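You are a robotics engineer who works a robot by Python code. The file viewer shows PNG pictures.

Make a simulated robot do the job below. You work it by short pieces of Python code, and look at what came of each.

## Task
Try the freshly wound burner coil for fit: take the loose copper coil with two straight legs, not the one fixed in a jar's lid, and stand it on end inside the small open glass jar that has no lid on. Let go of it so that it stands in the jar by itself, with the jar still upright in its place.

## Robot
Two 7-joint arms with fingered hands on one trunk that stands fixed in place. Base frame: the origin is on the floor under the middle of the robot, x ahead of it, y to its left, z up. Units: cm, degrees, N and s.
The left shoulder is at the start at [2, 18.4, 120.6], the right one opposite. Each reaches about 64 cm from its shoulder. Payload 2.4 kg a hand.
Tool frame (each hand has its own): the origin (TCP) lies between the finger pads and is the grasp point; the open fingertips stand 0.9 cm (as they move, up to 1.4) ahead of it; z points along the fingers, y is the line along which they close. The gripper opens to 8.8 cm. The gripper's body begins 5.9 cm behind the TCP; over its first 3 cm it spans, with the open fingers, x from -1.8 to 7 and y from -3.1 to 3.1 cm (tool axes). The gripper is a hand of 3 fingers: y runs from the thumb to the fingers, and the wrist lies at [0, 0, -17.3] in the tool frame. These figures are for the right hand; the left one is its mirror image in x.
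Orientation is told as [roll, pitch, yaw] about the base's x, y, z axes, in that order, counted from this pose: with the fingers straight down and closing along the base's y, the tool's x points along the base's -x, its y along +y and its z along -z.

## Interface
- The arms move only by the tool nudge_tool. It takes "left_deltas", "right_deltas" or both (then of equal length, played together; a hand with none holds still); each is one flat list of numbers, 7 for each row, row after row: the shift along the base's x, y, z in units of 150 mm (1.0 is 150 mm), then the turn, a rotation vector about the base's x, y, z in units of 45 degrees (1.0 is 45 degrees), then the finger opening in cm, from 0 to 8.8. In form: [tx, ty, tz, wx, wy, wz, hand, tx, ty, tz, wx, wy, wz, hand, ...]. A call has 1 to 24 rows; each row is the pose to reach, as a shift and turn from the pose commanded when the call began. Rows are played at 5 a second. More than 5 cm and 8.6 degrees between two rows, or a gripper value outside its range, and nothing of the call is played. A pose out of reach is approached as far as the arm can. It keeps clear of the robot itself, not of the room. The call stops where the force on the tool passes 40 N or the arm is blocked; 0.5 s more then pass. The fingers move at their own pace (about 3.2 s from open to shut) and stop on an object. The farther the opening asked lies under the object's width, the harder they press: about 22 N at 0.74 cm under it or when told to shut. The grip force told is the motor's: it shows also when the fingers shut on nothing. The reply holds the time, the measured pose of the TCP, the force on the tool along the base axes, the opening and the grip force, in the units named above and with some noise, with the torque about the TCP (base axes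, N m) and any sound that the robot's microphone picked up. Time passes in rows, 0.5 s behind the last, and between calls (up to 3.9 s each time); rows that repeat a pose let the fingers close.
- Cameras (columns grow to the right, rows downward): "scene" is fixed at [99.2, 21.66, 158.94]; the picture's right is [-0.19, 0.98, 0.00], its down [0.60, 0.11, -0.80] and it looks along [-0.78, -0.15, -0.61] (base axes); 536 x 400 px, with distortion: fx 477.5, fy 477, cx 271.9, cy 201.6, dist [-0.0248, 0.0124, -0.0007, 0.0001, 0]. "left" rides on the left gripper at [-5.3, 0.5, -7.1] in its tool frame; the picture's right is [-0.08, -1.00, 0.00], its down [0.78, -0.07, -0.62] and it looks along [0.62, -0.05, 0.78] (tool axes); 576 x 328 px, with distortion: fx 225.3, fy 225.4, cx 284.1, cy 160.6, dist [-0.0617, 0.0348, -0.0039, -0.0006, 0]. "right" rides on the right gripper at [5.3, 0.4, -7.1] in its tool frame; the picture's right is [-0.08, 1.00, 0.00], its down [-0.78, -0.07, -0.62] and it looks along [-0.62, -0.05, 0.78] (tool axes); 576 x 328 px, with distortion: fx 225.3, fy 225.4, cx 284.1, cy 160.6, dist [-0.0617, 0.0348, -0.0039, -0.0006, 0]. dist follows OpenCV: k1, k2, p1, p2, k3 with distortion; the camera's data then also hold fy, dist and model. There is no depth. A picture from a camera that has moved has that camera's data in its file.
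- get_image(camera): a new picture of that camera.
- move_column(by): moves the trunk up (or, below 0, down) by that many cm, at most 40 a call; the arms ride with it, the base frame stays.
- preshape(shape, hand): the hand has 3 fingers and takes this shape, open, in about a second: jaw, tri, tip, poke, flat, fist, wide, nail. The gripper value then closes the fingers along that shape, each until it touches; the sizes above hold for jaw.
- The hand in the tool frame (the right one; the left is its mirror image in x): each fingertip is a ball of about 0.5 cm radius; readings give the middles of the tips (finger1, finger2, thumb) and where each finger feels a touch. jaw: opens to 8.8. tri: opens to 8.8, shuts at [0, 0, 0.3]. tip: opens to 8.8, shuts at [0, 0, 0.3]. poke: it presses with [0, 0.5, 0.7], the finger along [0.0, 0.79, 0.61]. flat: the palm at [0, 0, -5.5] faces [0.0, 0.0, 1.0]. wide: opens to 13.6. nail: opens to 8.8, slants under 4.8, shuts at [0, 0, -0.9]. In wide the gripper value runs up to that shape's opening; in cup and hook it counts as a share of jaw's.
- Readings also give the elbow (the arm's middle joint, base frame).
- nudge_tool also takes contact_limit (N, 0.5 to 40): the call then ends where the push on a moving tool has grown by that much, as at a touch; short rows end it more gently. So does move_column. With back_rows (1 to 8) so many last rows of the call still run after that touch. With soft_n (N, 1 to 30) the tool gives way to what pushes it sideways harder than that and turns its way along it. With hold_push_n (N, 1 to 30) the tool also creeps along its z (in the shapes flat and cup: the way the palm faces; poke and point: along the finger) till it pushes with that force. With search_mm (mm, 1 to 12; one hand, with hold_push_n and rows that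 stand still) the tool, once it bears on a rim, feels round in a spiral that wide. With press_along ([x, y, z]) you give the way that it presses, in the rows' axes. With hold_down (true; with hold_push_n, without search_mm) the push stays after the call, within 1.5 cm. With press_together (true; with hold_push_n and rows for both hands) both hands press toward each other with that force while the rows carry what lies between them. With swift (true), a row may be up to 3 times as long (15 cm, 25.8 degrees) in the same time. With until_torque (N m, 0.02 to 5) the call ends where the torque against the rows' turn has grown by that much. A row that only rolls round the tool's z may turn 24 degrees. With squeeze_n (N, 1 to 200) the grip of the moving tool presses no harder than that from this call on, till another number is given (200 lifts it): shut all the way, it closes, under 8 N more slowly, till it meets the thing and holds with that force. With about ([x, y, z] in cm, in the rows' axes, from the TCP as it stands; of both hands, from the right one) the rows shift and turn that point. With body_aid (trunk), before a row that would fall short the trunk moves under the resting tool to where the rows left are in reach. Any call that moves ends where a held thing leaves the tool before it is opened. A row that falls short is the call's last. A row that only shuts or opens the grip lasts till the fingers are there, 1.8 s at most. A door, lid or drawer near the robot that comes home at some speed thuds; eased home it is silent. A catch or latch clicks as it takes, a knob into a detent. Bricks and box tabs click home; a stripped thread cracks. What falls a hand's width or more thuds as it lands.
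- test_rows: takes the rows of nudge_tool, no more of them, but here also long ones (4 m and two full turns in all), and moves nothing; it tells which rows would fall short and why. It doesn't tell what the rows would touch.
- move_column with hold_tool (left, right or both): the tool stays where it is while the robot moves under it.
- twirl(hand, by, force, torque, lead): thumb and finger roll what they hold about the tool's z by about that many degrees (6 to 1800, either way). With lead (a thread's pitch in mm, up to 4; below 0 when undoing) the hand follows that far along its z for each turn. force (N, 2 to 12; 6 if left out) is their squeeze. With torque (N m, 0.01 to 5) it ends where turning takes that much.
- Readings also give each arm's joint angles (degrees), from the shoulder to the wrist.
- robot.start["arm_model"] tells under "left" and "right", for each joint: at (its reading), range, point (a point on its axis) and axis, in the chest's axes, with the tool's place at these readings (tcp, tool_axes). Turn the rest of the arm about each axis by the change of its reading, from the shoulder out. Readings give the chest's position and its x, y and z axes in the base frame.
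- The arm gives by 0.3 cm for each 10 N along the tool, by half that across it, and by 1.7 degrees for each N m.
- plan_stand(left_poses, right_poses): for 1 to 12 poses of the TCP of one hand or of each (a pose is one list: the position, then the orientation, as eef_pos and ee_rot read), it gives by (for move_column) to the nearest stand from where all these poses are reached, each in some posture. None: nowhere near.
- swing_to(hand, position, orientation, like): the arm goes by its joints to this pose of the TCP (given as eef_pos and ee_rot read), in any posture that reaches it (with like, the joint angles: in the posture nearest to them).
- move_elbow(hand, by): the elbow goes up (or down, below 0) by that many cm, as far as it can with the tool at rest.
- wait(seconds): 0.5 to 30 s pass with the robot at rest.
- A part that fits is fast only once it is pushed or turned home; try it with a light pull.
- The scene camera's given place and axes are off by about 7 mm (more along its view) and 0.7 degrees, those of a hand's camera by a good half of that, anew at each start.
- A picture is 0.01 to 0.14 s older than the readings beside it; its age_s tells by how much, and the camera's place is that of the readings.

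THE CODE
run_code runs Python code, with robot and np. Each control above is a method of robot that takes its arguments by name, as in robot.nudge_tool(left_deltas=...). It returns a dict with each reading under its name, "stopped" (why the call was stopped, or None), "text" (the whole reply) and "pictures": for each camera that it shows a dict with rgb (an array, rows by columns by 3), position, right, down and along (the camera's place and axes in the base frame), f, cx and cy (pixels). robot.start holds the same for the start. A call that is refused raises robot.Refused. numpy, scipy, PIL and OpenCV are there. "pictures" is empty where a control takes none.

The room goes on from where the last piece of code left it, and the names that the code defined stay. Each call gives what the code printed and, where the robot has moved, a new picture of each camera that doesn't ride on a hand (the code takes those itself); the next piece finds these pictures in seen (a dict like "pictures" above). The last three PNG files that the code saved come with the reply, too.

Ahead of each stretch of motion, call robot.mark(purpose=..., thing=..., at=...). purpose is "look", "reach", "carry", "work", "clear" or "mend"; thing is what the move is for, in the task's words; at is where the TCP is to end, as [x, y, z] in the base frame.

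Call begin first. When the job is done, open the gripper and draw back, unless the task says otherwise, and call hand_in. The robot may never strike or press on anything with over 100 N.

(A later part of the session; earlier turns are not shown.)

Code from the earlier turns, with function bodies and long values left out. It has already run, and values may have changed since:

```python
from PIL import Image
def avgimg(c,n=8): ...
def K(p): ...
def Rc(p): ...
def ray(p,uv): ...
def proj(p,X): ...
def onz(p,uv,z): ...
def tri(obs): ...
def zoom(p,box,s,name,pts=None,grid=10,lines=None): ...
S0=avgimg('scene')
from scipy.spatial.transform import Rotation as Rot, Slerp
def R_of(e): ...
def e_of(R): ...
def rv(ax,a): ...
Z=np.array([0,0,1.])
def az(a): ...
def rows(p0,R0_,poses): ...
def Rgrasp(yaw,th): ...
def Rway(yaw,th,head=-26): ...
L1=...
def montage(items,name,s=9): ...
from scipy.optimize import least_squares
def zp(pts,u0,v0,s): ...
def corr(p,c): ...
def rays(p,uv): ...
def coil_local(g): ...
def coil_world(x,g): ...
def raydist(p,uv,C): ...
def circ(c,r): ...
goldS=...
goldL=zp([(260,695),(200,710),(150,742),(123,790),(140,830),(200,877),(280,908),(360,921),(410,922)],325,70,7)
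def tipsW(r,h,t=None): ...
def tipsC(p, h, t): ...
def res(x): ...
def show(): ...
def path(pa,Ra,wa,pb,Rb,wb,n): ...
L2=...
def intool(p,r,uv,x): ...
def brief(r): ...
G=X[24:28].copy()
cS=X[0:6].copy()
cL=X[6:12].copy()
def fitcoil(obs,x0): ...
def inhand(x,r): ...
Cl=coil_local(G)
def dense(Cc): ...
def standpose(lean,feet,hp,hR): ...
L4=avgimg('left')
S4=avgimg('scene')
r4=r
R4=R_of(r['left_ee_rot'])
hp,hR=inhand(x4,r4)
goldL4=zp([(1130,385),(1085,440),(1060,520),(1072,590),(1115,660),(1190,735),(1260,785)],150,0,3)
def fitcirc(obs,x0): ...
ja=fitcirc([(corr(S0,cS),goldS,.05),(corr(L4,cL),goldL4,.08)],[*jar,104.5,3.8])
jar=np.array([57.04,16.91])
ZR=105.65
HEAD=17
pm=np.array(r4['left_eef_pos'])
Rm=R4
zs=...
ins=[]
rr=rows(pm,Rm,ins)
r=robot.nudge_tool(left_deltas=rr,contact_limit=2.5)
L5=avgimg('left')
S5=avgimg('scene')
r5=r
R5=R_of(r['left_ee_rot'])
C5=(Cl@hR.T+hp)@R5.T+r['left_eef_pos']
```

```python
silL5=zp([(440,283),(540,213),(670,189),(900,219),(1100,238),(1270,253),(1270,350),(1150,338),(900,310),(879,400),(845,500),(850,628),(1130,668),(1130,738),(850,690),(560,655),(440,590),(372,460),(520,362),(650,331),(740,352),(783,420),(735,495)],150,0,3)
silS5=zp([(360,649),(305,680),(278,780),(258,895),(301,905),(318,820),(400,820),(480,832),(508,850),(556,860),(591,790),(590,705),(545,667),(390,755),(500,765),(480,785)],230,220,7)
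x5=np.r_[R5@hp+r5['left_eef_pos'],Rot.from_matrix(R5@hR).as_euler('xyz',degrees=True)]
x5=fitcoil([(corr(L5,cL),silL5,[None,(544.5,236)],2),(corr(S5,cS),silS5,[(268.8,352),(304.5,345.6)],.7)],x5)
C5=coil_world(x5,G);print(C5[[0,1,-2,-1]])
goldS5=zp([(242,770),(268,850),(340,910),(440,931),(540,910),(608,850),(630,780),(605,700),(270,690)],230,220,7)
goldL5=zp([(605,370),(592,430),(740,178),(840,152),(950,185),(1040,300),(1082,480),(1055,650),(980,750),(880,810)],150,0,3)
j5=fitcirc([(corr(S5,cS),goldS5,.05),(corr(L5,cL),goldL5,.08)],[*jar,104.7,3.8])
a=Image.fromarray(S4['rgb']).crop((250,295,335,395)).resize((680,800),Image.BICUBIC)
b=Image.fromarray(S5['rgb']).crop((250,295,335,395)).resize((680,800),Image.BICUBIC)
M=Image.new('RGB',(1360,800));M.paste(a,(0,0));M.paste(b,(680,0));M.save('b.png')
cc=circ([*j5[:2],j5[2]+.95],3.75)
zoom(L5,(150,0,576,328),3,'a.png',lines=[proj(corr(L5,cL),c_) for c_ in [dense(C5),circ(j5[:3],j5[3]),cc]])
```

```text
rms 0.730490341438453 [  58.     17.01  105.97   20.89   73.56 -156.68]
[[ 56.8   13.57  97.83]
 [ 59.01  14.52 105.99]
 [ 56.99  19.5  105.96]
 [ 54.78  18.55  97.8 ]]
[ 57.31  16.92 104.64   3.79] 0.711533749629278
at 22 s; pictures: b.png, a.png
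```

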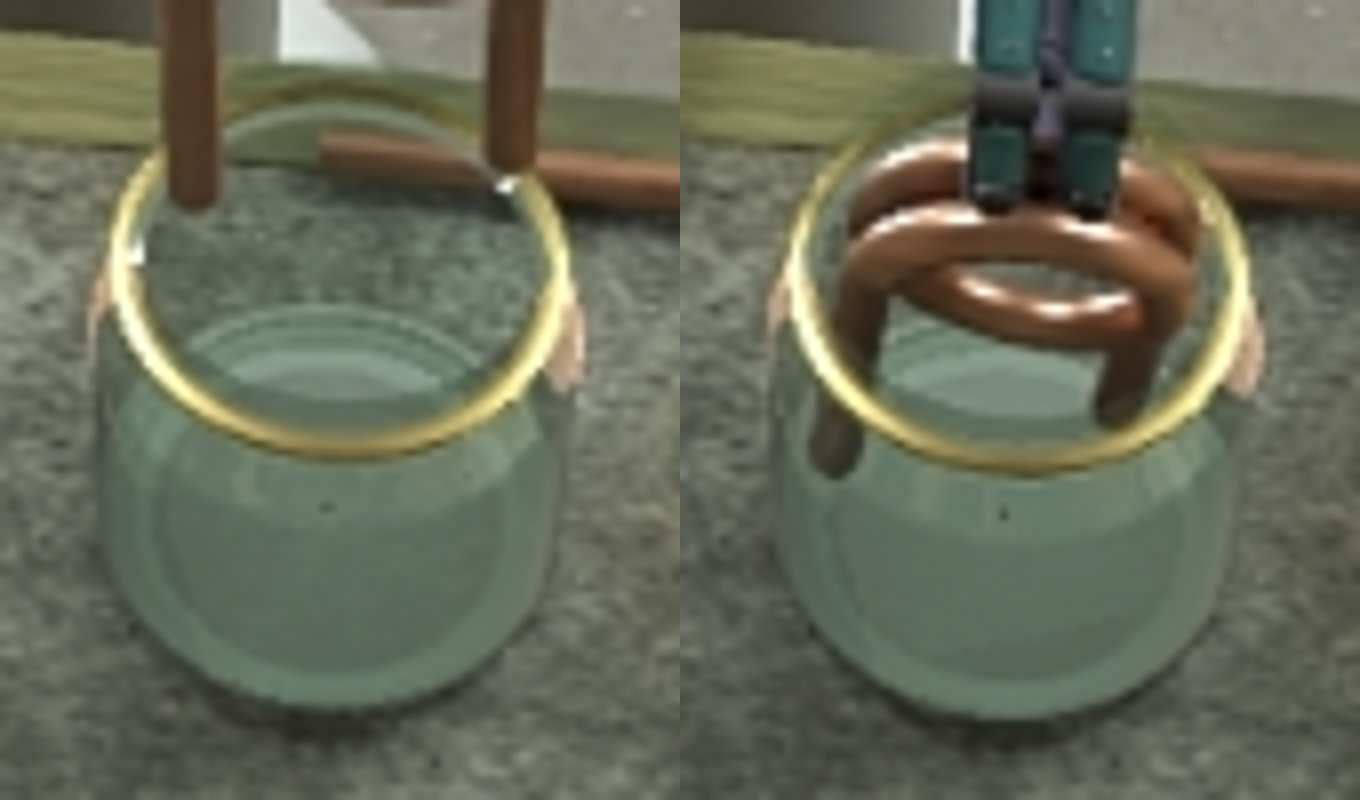

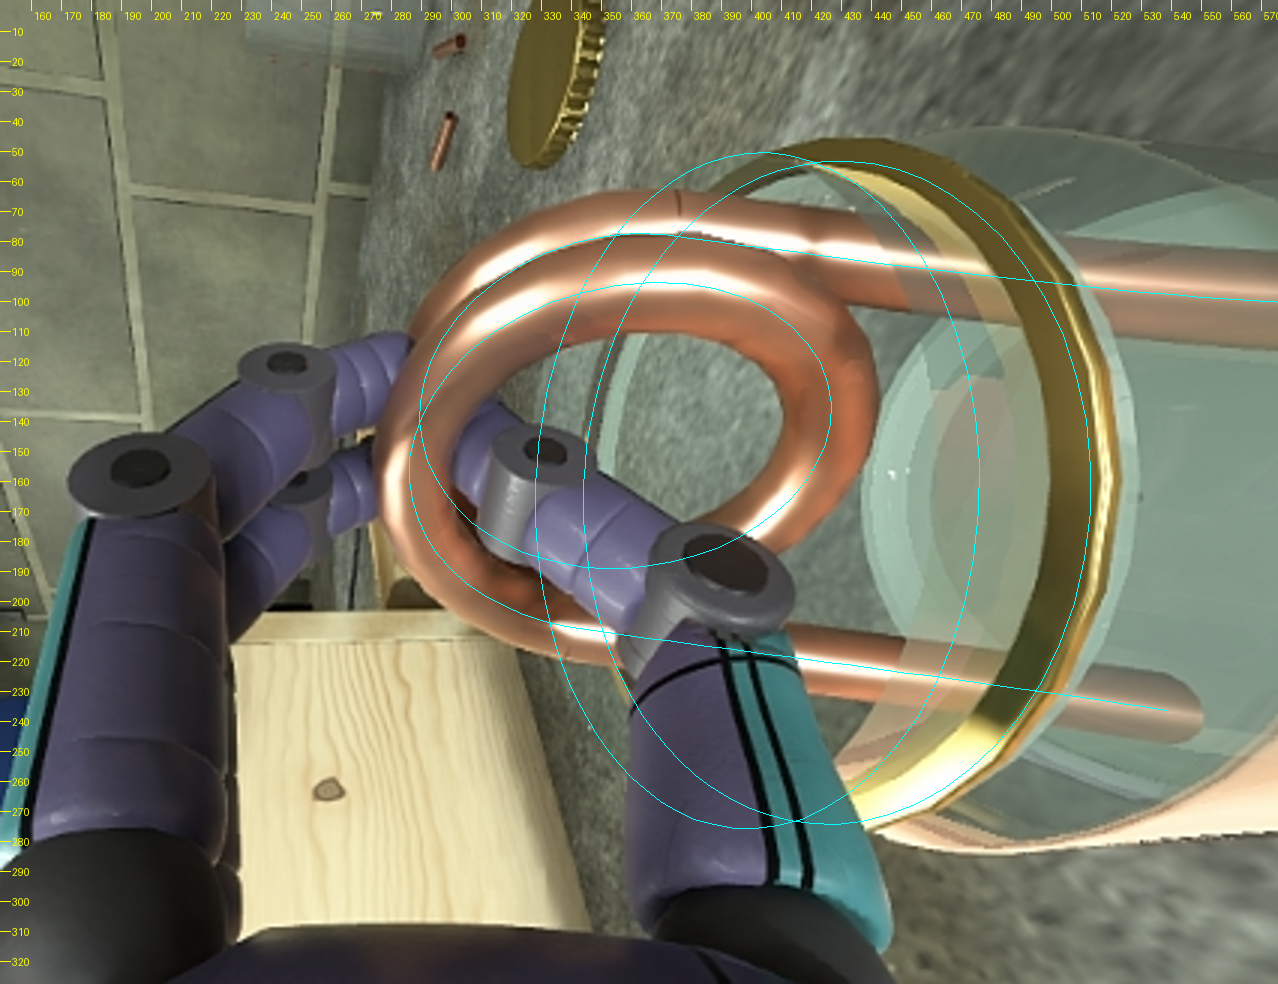

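```python
pm=np.array(r5['left_eef_pos']);Rm=R5
lat=az(8+90);fw=az(8)
rel=[(pm+Z*u+fw*f,rv(lat,a)@Rm,2.0) for u,f,a in [(0.04,-0.03,0.3),(0.16,-0.06,1.5),(0.3,-0.08,4),(0.35,-0.1,8)]]
robot.mark(purpose='clear',thing='loose copper coil',at=[float(x) for x in rel[-1][0]])
r=robot.nudge_tool(left_deltas=rows(pm,Rm,rel));brief(r)
L6=avgimg('left');S6=avgimg('scene');r6=r;R6=R_of(r['left_ee_rot'])
zoom(L6,(150,0,576,328),3,'a.png')
zoom(S6,(230,220,360,395),7,'b.png')
```

```text
stopped None
time: 22.9
left_eef_pos: [58.32, 17.46, 108.4]
left_ee_rot: [72.3, -4.7, -81.6]
left_contact_force: [0.5, -0.2, 1.6]
left_wrist_torque: [-0.03, 0.07, 0.02]
left_width: 2.07
left_grip_force: 0.1
left_shape: jaw
left_fingertips: [[-0.81, 1.45, 0.34], [0.84, 1.33, 0.3], [0.02, -1.67, 0.22]]
left_touch: [-, -, [0.16, -4.16, -3.23]]
left_joint angles: [114.2, -3.4, 2.6, 70.6, 21.9, 30.6, -11.7]
left_elbow: [24.98, 16.82, 127.85]
left joints allow a turn about the tool's z of: [210.0, -300.0]
chest position: [-0.03, -0.01, 120.59]
at 23 s; pictures: scene, a.png, b.png
```

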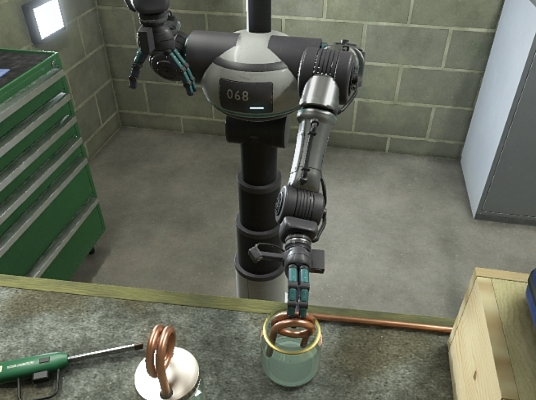

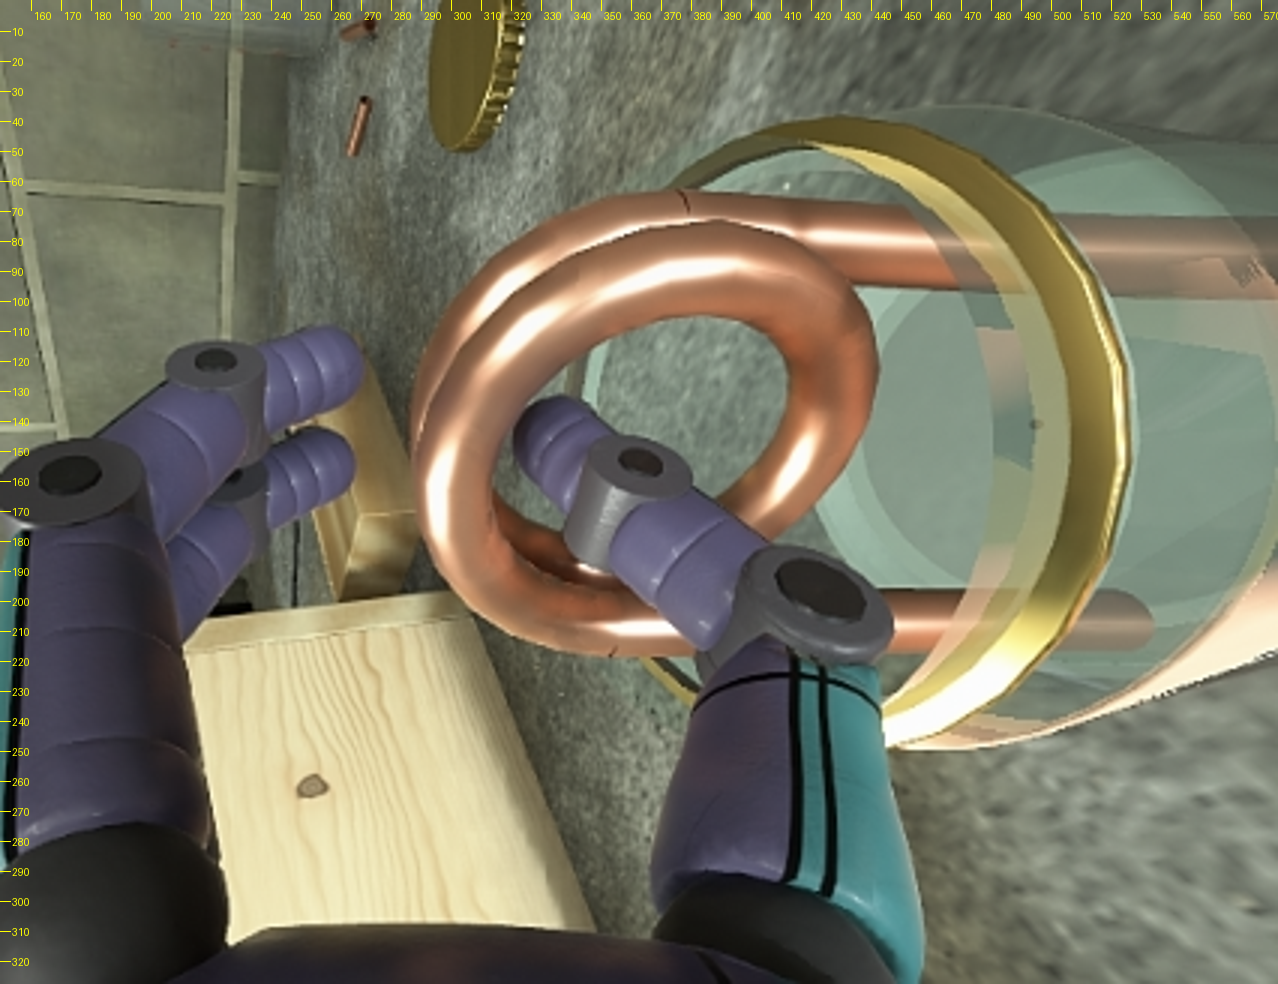

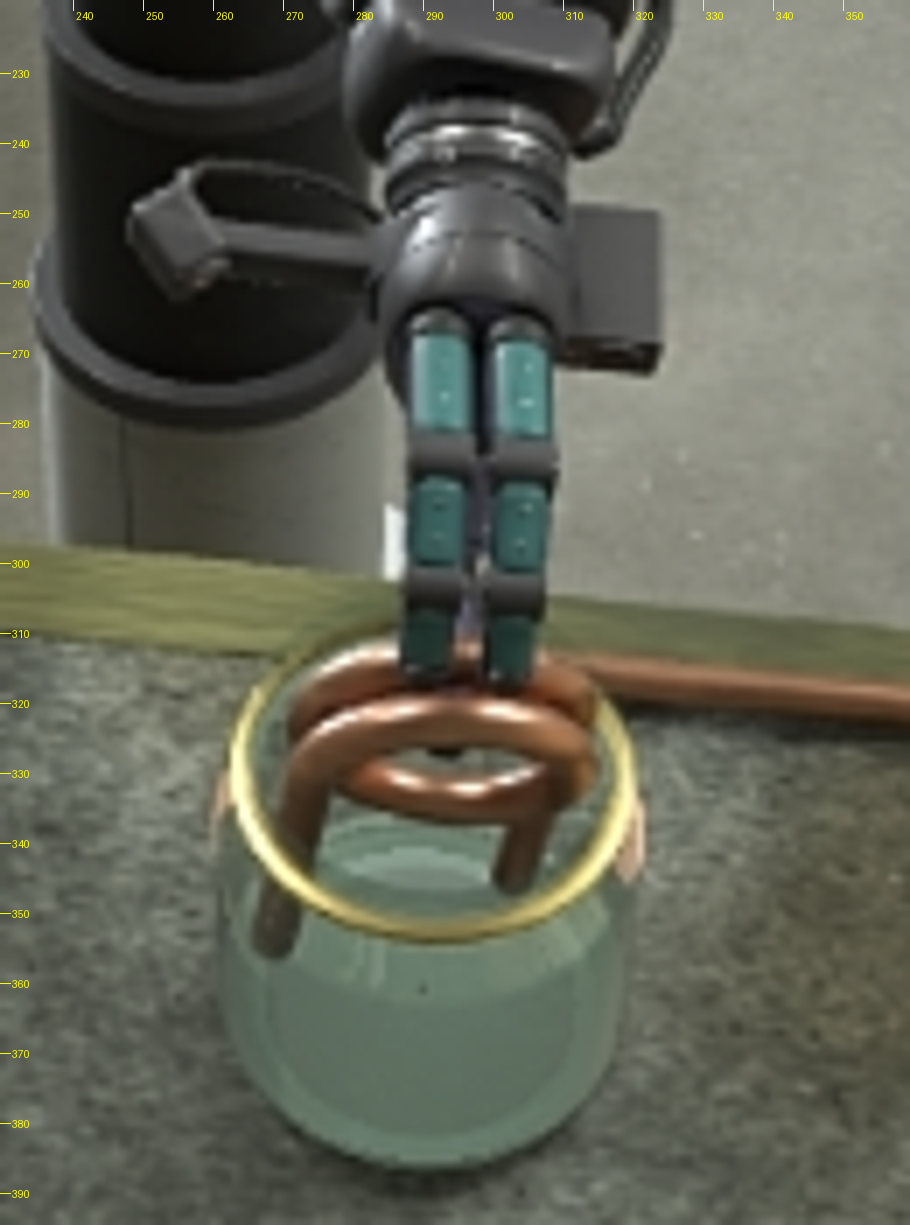

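```python
silL6=zp([(455,290),(550,215),(670,189),(900,204),(1150,213),(1150,296),(920,290),(879,370),(830,480),(920,589),(1100,590),(1100,650),(920,656),(610,657),(480,610),(420,510),(412,420),(520,410),(600,342),(700,315),(790,380),(755,470)],150,0,3)
silS6=zp([(370,645),(305,685),(284,780),(254,915),(297,920),(322,830),(390,815),(470,824),(500,850),(545,850),(598,770),(590,695),(550,660),(390,742),(500,747),(460,782)],230,220,7)
x6=fitcoil([(corr(L6,cL),silL6,[None,(528,206)],2),(corr(S6,cS),silS6,[(268.3,354.2),(303,344.5)],.7)],x5)
C6=coil_world(x6,G);print(C6[[0,1,13,61,-2,-1]])
goldS6=zp([(237,780),(265,855),(340,915),(440,934),(540,910),(605,850),(628,780),(603,703),(265,695)],230,220,7)
goldL6=zp([(580,375),(720,160),(830,132),(950,162),(1050,280),(1098,450),(1070,600),(990,690),(900,728)],150,0,3)
j6=fitcirc([(corr(S6,cS),goldS6,.05),(corr(L6,cL),goldL6,.08)],[*jar,104.7,3.8])
pm=np.array(r6['left_eef_pos']);Rm=R6
tw=pm+Rm@[.16,-4.16,-3.23];print('touch',tw,np.linalg.norm(tw[:2]-j6[:2]))
J=[intool(L6,r6,uv,-.75) for uv in [(363,153.5),(423,196.5)]];print(J)
def chain(P_,r_): return np.vstack([np.c_[np.linspace(P_[i],P_[i+1],6),np.linspace(r_[i],r_[i+1],6)] for i in range(len(P_)-1)])
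TH=chain(np.array([[0,-1.7,.22],[0,*J[0][1:]],[0,*J[1][1:]],[0,-1.75,-6]]),[.52,.62,.82,.9])
FI=np.vstack([chain(np.array([[x,1.4,.3],[x,2.5,-.6],[x,3.5,-2.5]]),[.52,.6,.7]) for x in (-.8,.8)])
rim=np.vstack([circ([*j6[:2],105.55],rr_) for rr_ in (3.45,3.62,3.8)]);D6=dense(C6)
def clr(p,R):
    o=[]
    for S_,T_,rt_ in [(TH,D6,G[2]),(FI,D6,G[2]),(TH,rim,0)]:
        W=S_[:,:3]@R.T+p;o.append((np.linalg.norm(W[:,None]-T_[None],axis=2)-S_[:,3:]-rt_).min())
    return np.array(o)
tt=np.array([0,-1.7,.22]);T0=pm+Rm@tt
out=[]
for b,u,a in [(0,0,0),(0,.08,5),(.1,.15,11),(.5,.25,15),(1.1,.38,17),(1.8,.6,17),(2.7,1.1,17),(3.9,2.1,17),(5.5,3.7,17),(7.5,5.9,17),(9.7,8.3,17),(11.8,10.6,17),(13.3,12.2,17),(14,13,17)]:
    R=rv(lat,a)@Rm;p=T0-fw*b+Z*u-R@tt;out.append((p,R,2.0));print(b,u,a,p,clr(p,R))
```

```text
rms 0.6403275269254632 [  57.77   17.07  105.96   20.37   74.64 -150.91]
[[ 57.08  13.61  97.77]
 [ 59.05  14.7  105.97]
 [ 58.93  17.48 108.25]
 [ 57.78  17.31 108.55]
 [ 56.5   19.43 105.95]
 [ 54.53  18.34  97.75]]
[ 57.4   16.87 104.71   3.81] 0.5952673865946833
touch [ 54.04  16.74 105.42] 3.367245374033407
[array([-0.75, -2.02, -1.12]), array([-0.75, -3.25, -2.97])]
0 0 0 [ 58.32  17.46 108.4 ] [0.78 0.49 0.09]
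0 0.08 5 [ 58.46  17.48 108.45] [0.66 0.51 0.39]
0.1 0.15 11 [ 58.53  17.49 108.46] [0.54 0.49 0.75]
0.5 0.25 15 [ 58.25  17.45 108.51] [0.56 0.41 1.02]
1.1 0.38 17 [ 57.7   17.37 108.62] [0.68 0.45 1.28]
1.8 0.6 17 [ 57.01  17.28 108.84] [0.98 0.39 1.56]
2.7 1.1 17 [ 56.12  17.15 109.34] [1.55 0.96 2.07]
3.9 2.1 17 [ 54.93  16.98 110.34] [2.66 2.36 2.76]
5.5 3.7 17 [ 53.35  16.76 111.94] [4.58 4.58 4.46]
7.5 5.9 17 [ 51.37  16.48 114.14] [7.33 7.53 7.17]
9.7 8.3 17 [ 49.19  16.18 116.54] [10.46 10.78 10.29]
11.8 10.6 17 [ 47.11  15.88 118.84] [13.51 13.89 13.34]
13.3 12.2 17 [ 45.62  15.68 120.44] [15.68 16.08 15.5 ]
14 13 17 [ 44.93  15.58 121.24] [16.73 17.14 16.55]
at 23 s; pictures: none, as the robot has not moved
```

```python
poses=[(p,R,2.0 if i<7 else 5.5) for i,(p,R,_) in enumerate(out[1:])]
rr=rows(pm,Rm,poses)
t=robot.test_rows(left_deltas=rr)['text'];print(t)
if t.startswith('every row'):
    robot.mark(purpose='clear',thing='loose copper coil',at=[float(x) for x in poses[-1][0]])
    r=robot.nudge_tool(left_deltas=rr);brief(r)
    L7=avgimg('left');S7=avgimg('scene');r7=r
    Image.fromarray(L7['rgb']).resize((1440,820),Image.LANCZOS).rotate(-90,expand=True).save('a.png')
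    zoom(S7,(230,280,360,398),8,'b.png',pts=proj(corr(S7,cS),np.vstack([C6[[0,1,13,37,61,-2,-1]],circ(j6[:3],j6[3])[::6]])))
```

```text
every row is in reach
left fingertips at the last pose, as now bent (base frame): [[46.0, 15.0, 122.4], [45.8, 16.6, 122.3], [44.1, 15.3, 119.8]]
stopped None
time: 25.9
left_eef_pos: [44.82, 15.57, 121.32]
left_ee_rot: [55.3, -4.2, -80.2]
left_contact_force: [0.7, 0.6, 0.2]
left_wrist_torque: [-0.01, -0.02, -0.05]
left_width: 5.34
left_grip_force: 0.0
left_shape: jaw
left_fingertips: [[-0.85, 3.36, 0.28], [0.8, 3.24, 0.4], [0.07, -3.33, 0.28]]
left_joint angles: [163.0, -14.4, -0.4, 109.6, 37.8, 1.2, -15.2]
left_elbow: [11.4, 12.37, 141.77]
left joints allow a turn about the tool's z of: [280.0, -250.0]
chest position: [-0.03, -0.01, 120.59]
at 26 s; pictures: scene, a.png, b.png
```

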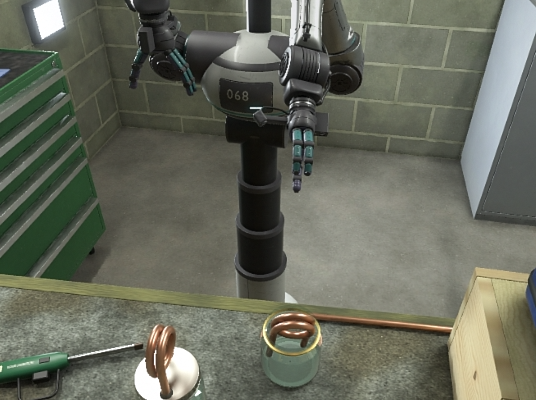

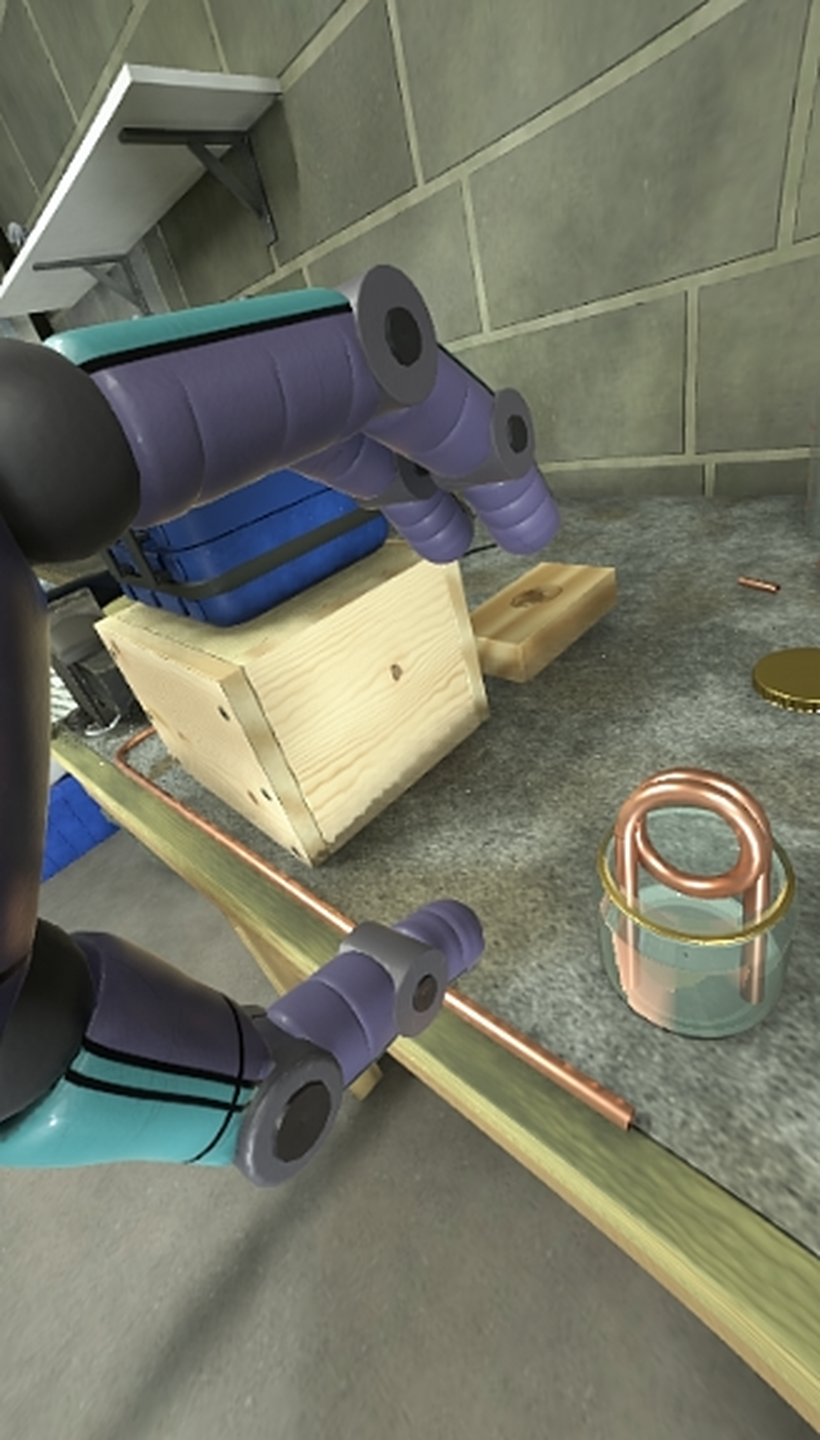

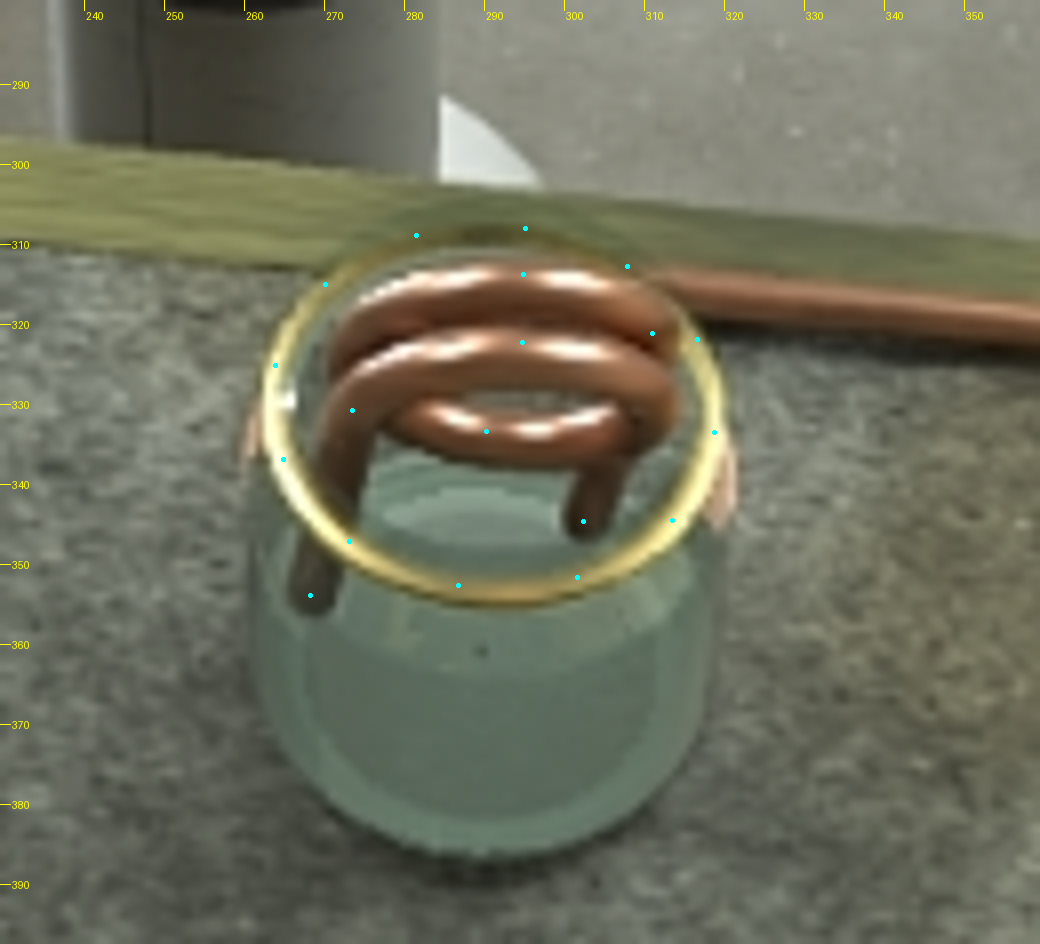

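```python
r=robot.wait(seconds=2);print([l for l in r['text'].split('\n') if 'sound' in l or 'time' in l])
S8=avgimg('scene');L8=avgimg('left')
print(np.abs(S8['rgb'][300:390,255:325].astype(float)-S7['rgb'][300:390,255:325]).mean())
print('jar shift',onz(corr(S8,cS),(289.8,360.8),97.6)-onz(corr(S0,cS),(290.5,357.8),97.6))
zoom(S8,(230,280,360,398),8,'b.png',pts=proj(corr(S8,cS),C6[[0,1,13,37,61,-2,-1]]))
```

```text
['time: 27.9']
0.3012169312169312
jar shift [ 0.52 -0.02  0.  ]
at 28 s; pictures: scene, b.png
```

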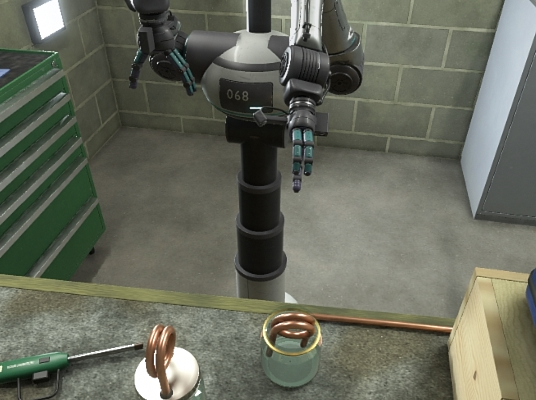

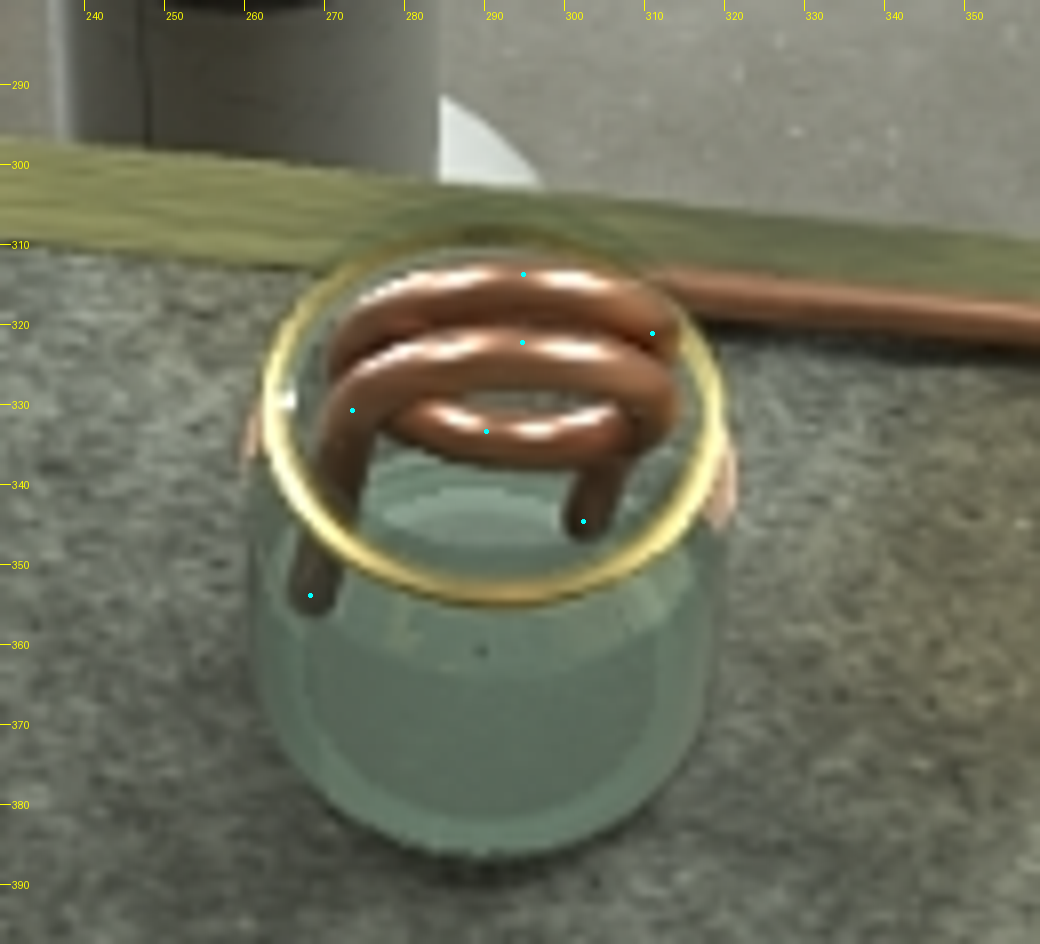

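Request:
hand_in()

```text
Handed in.
```

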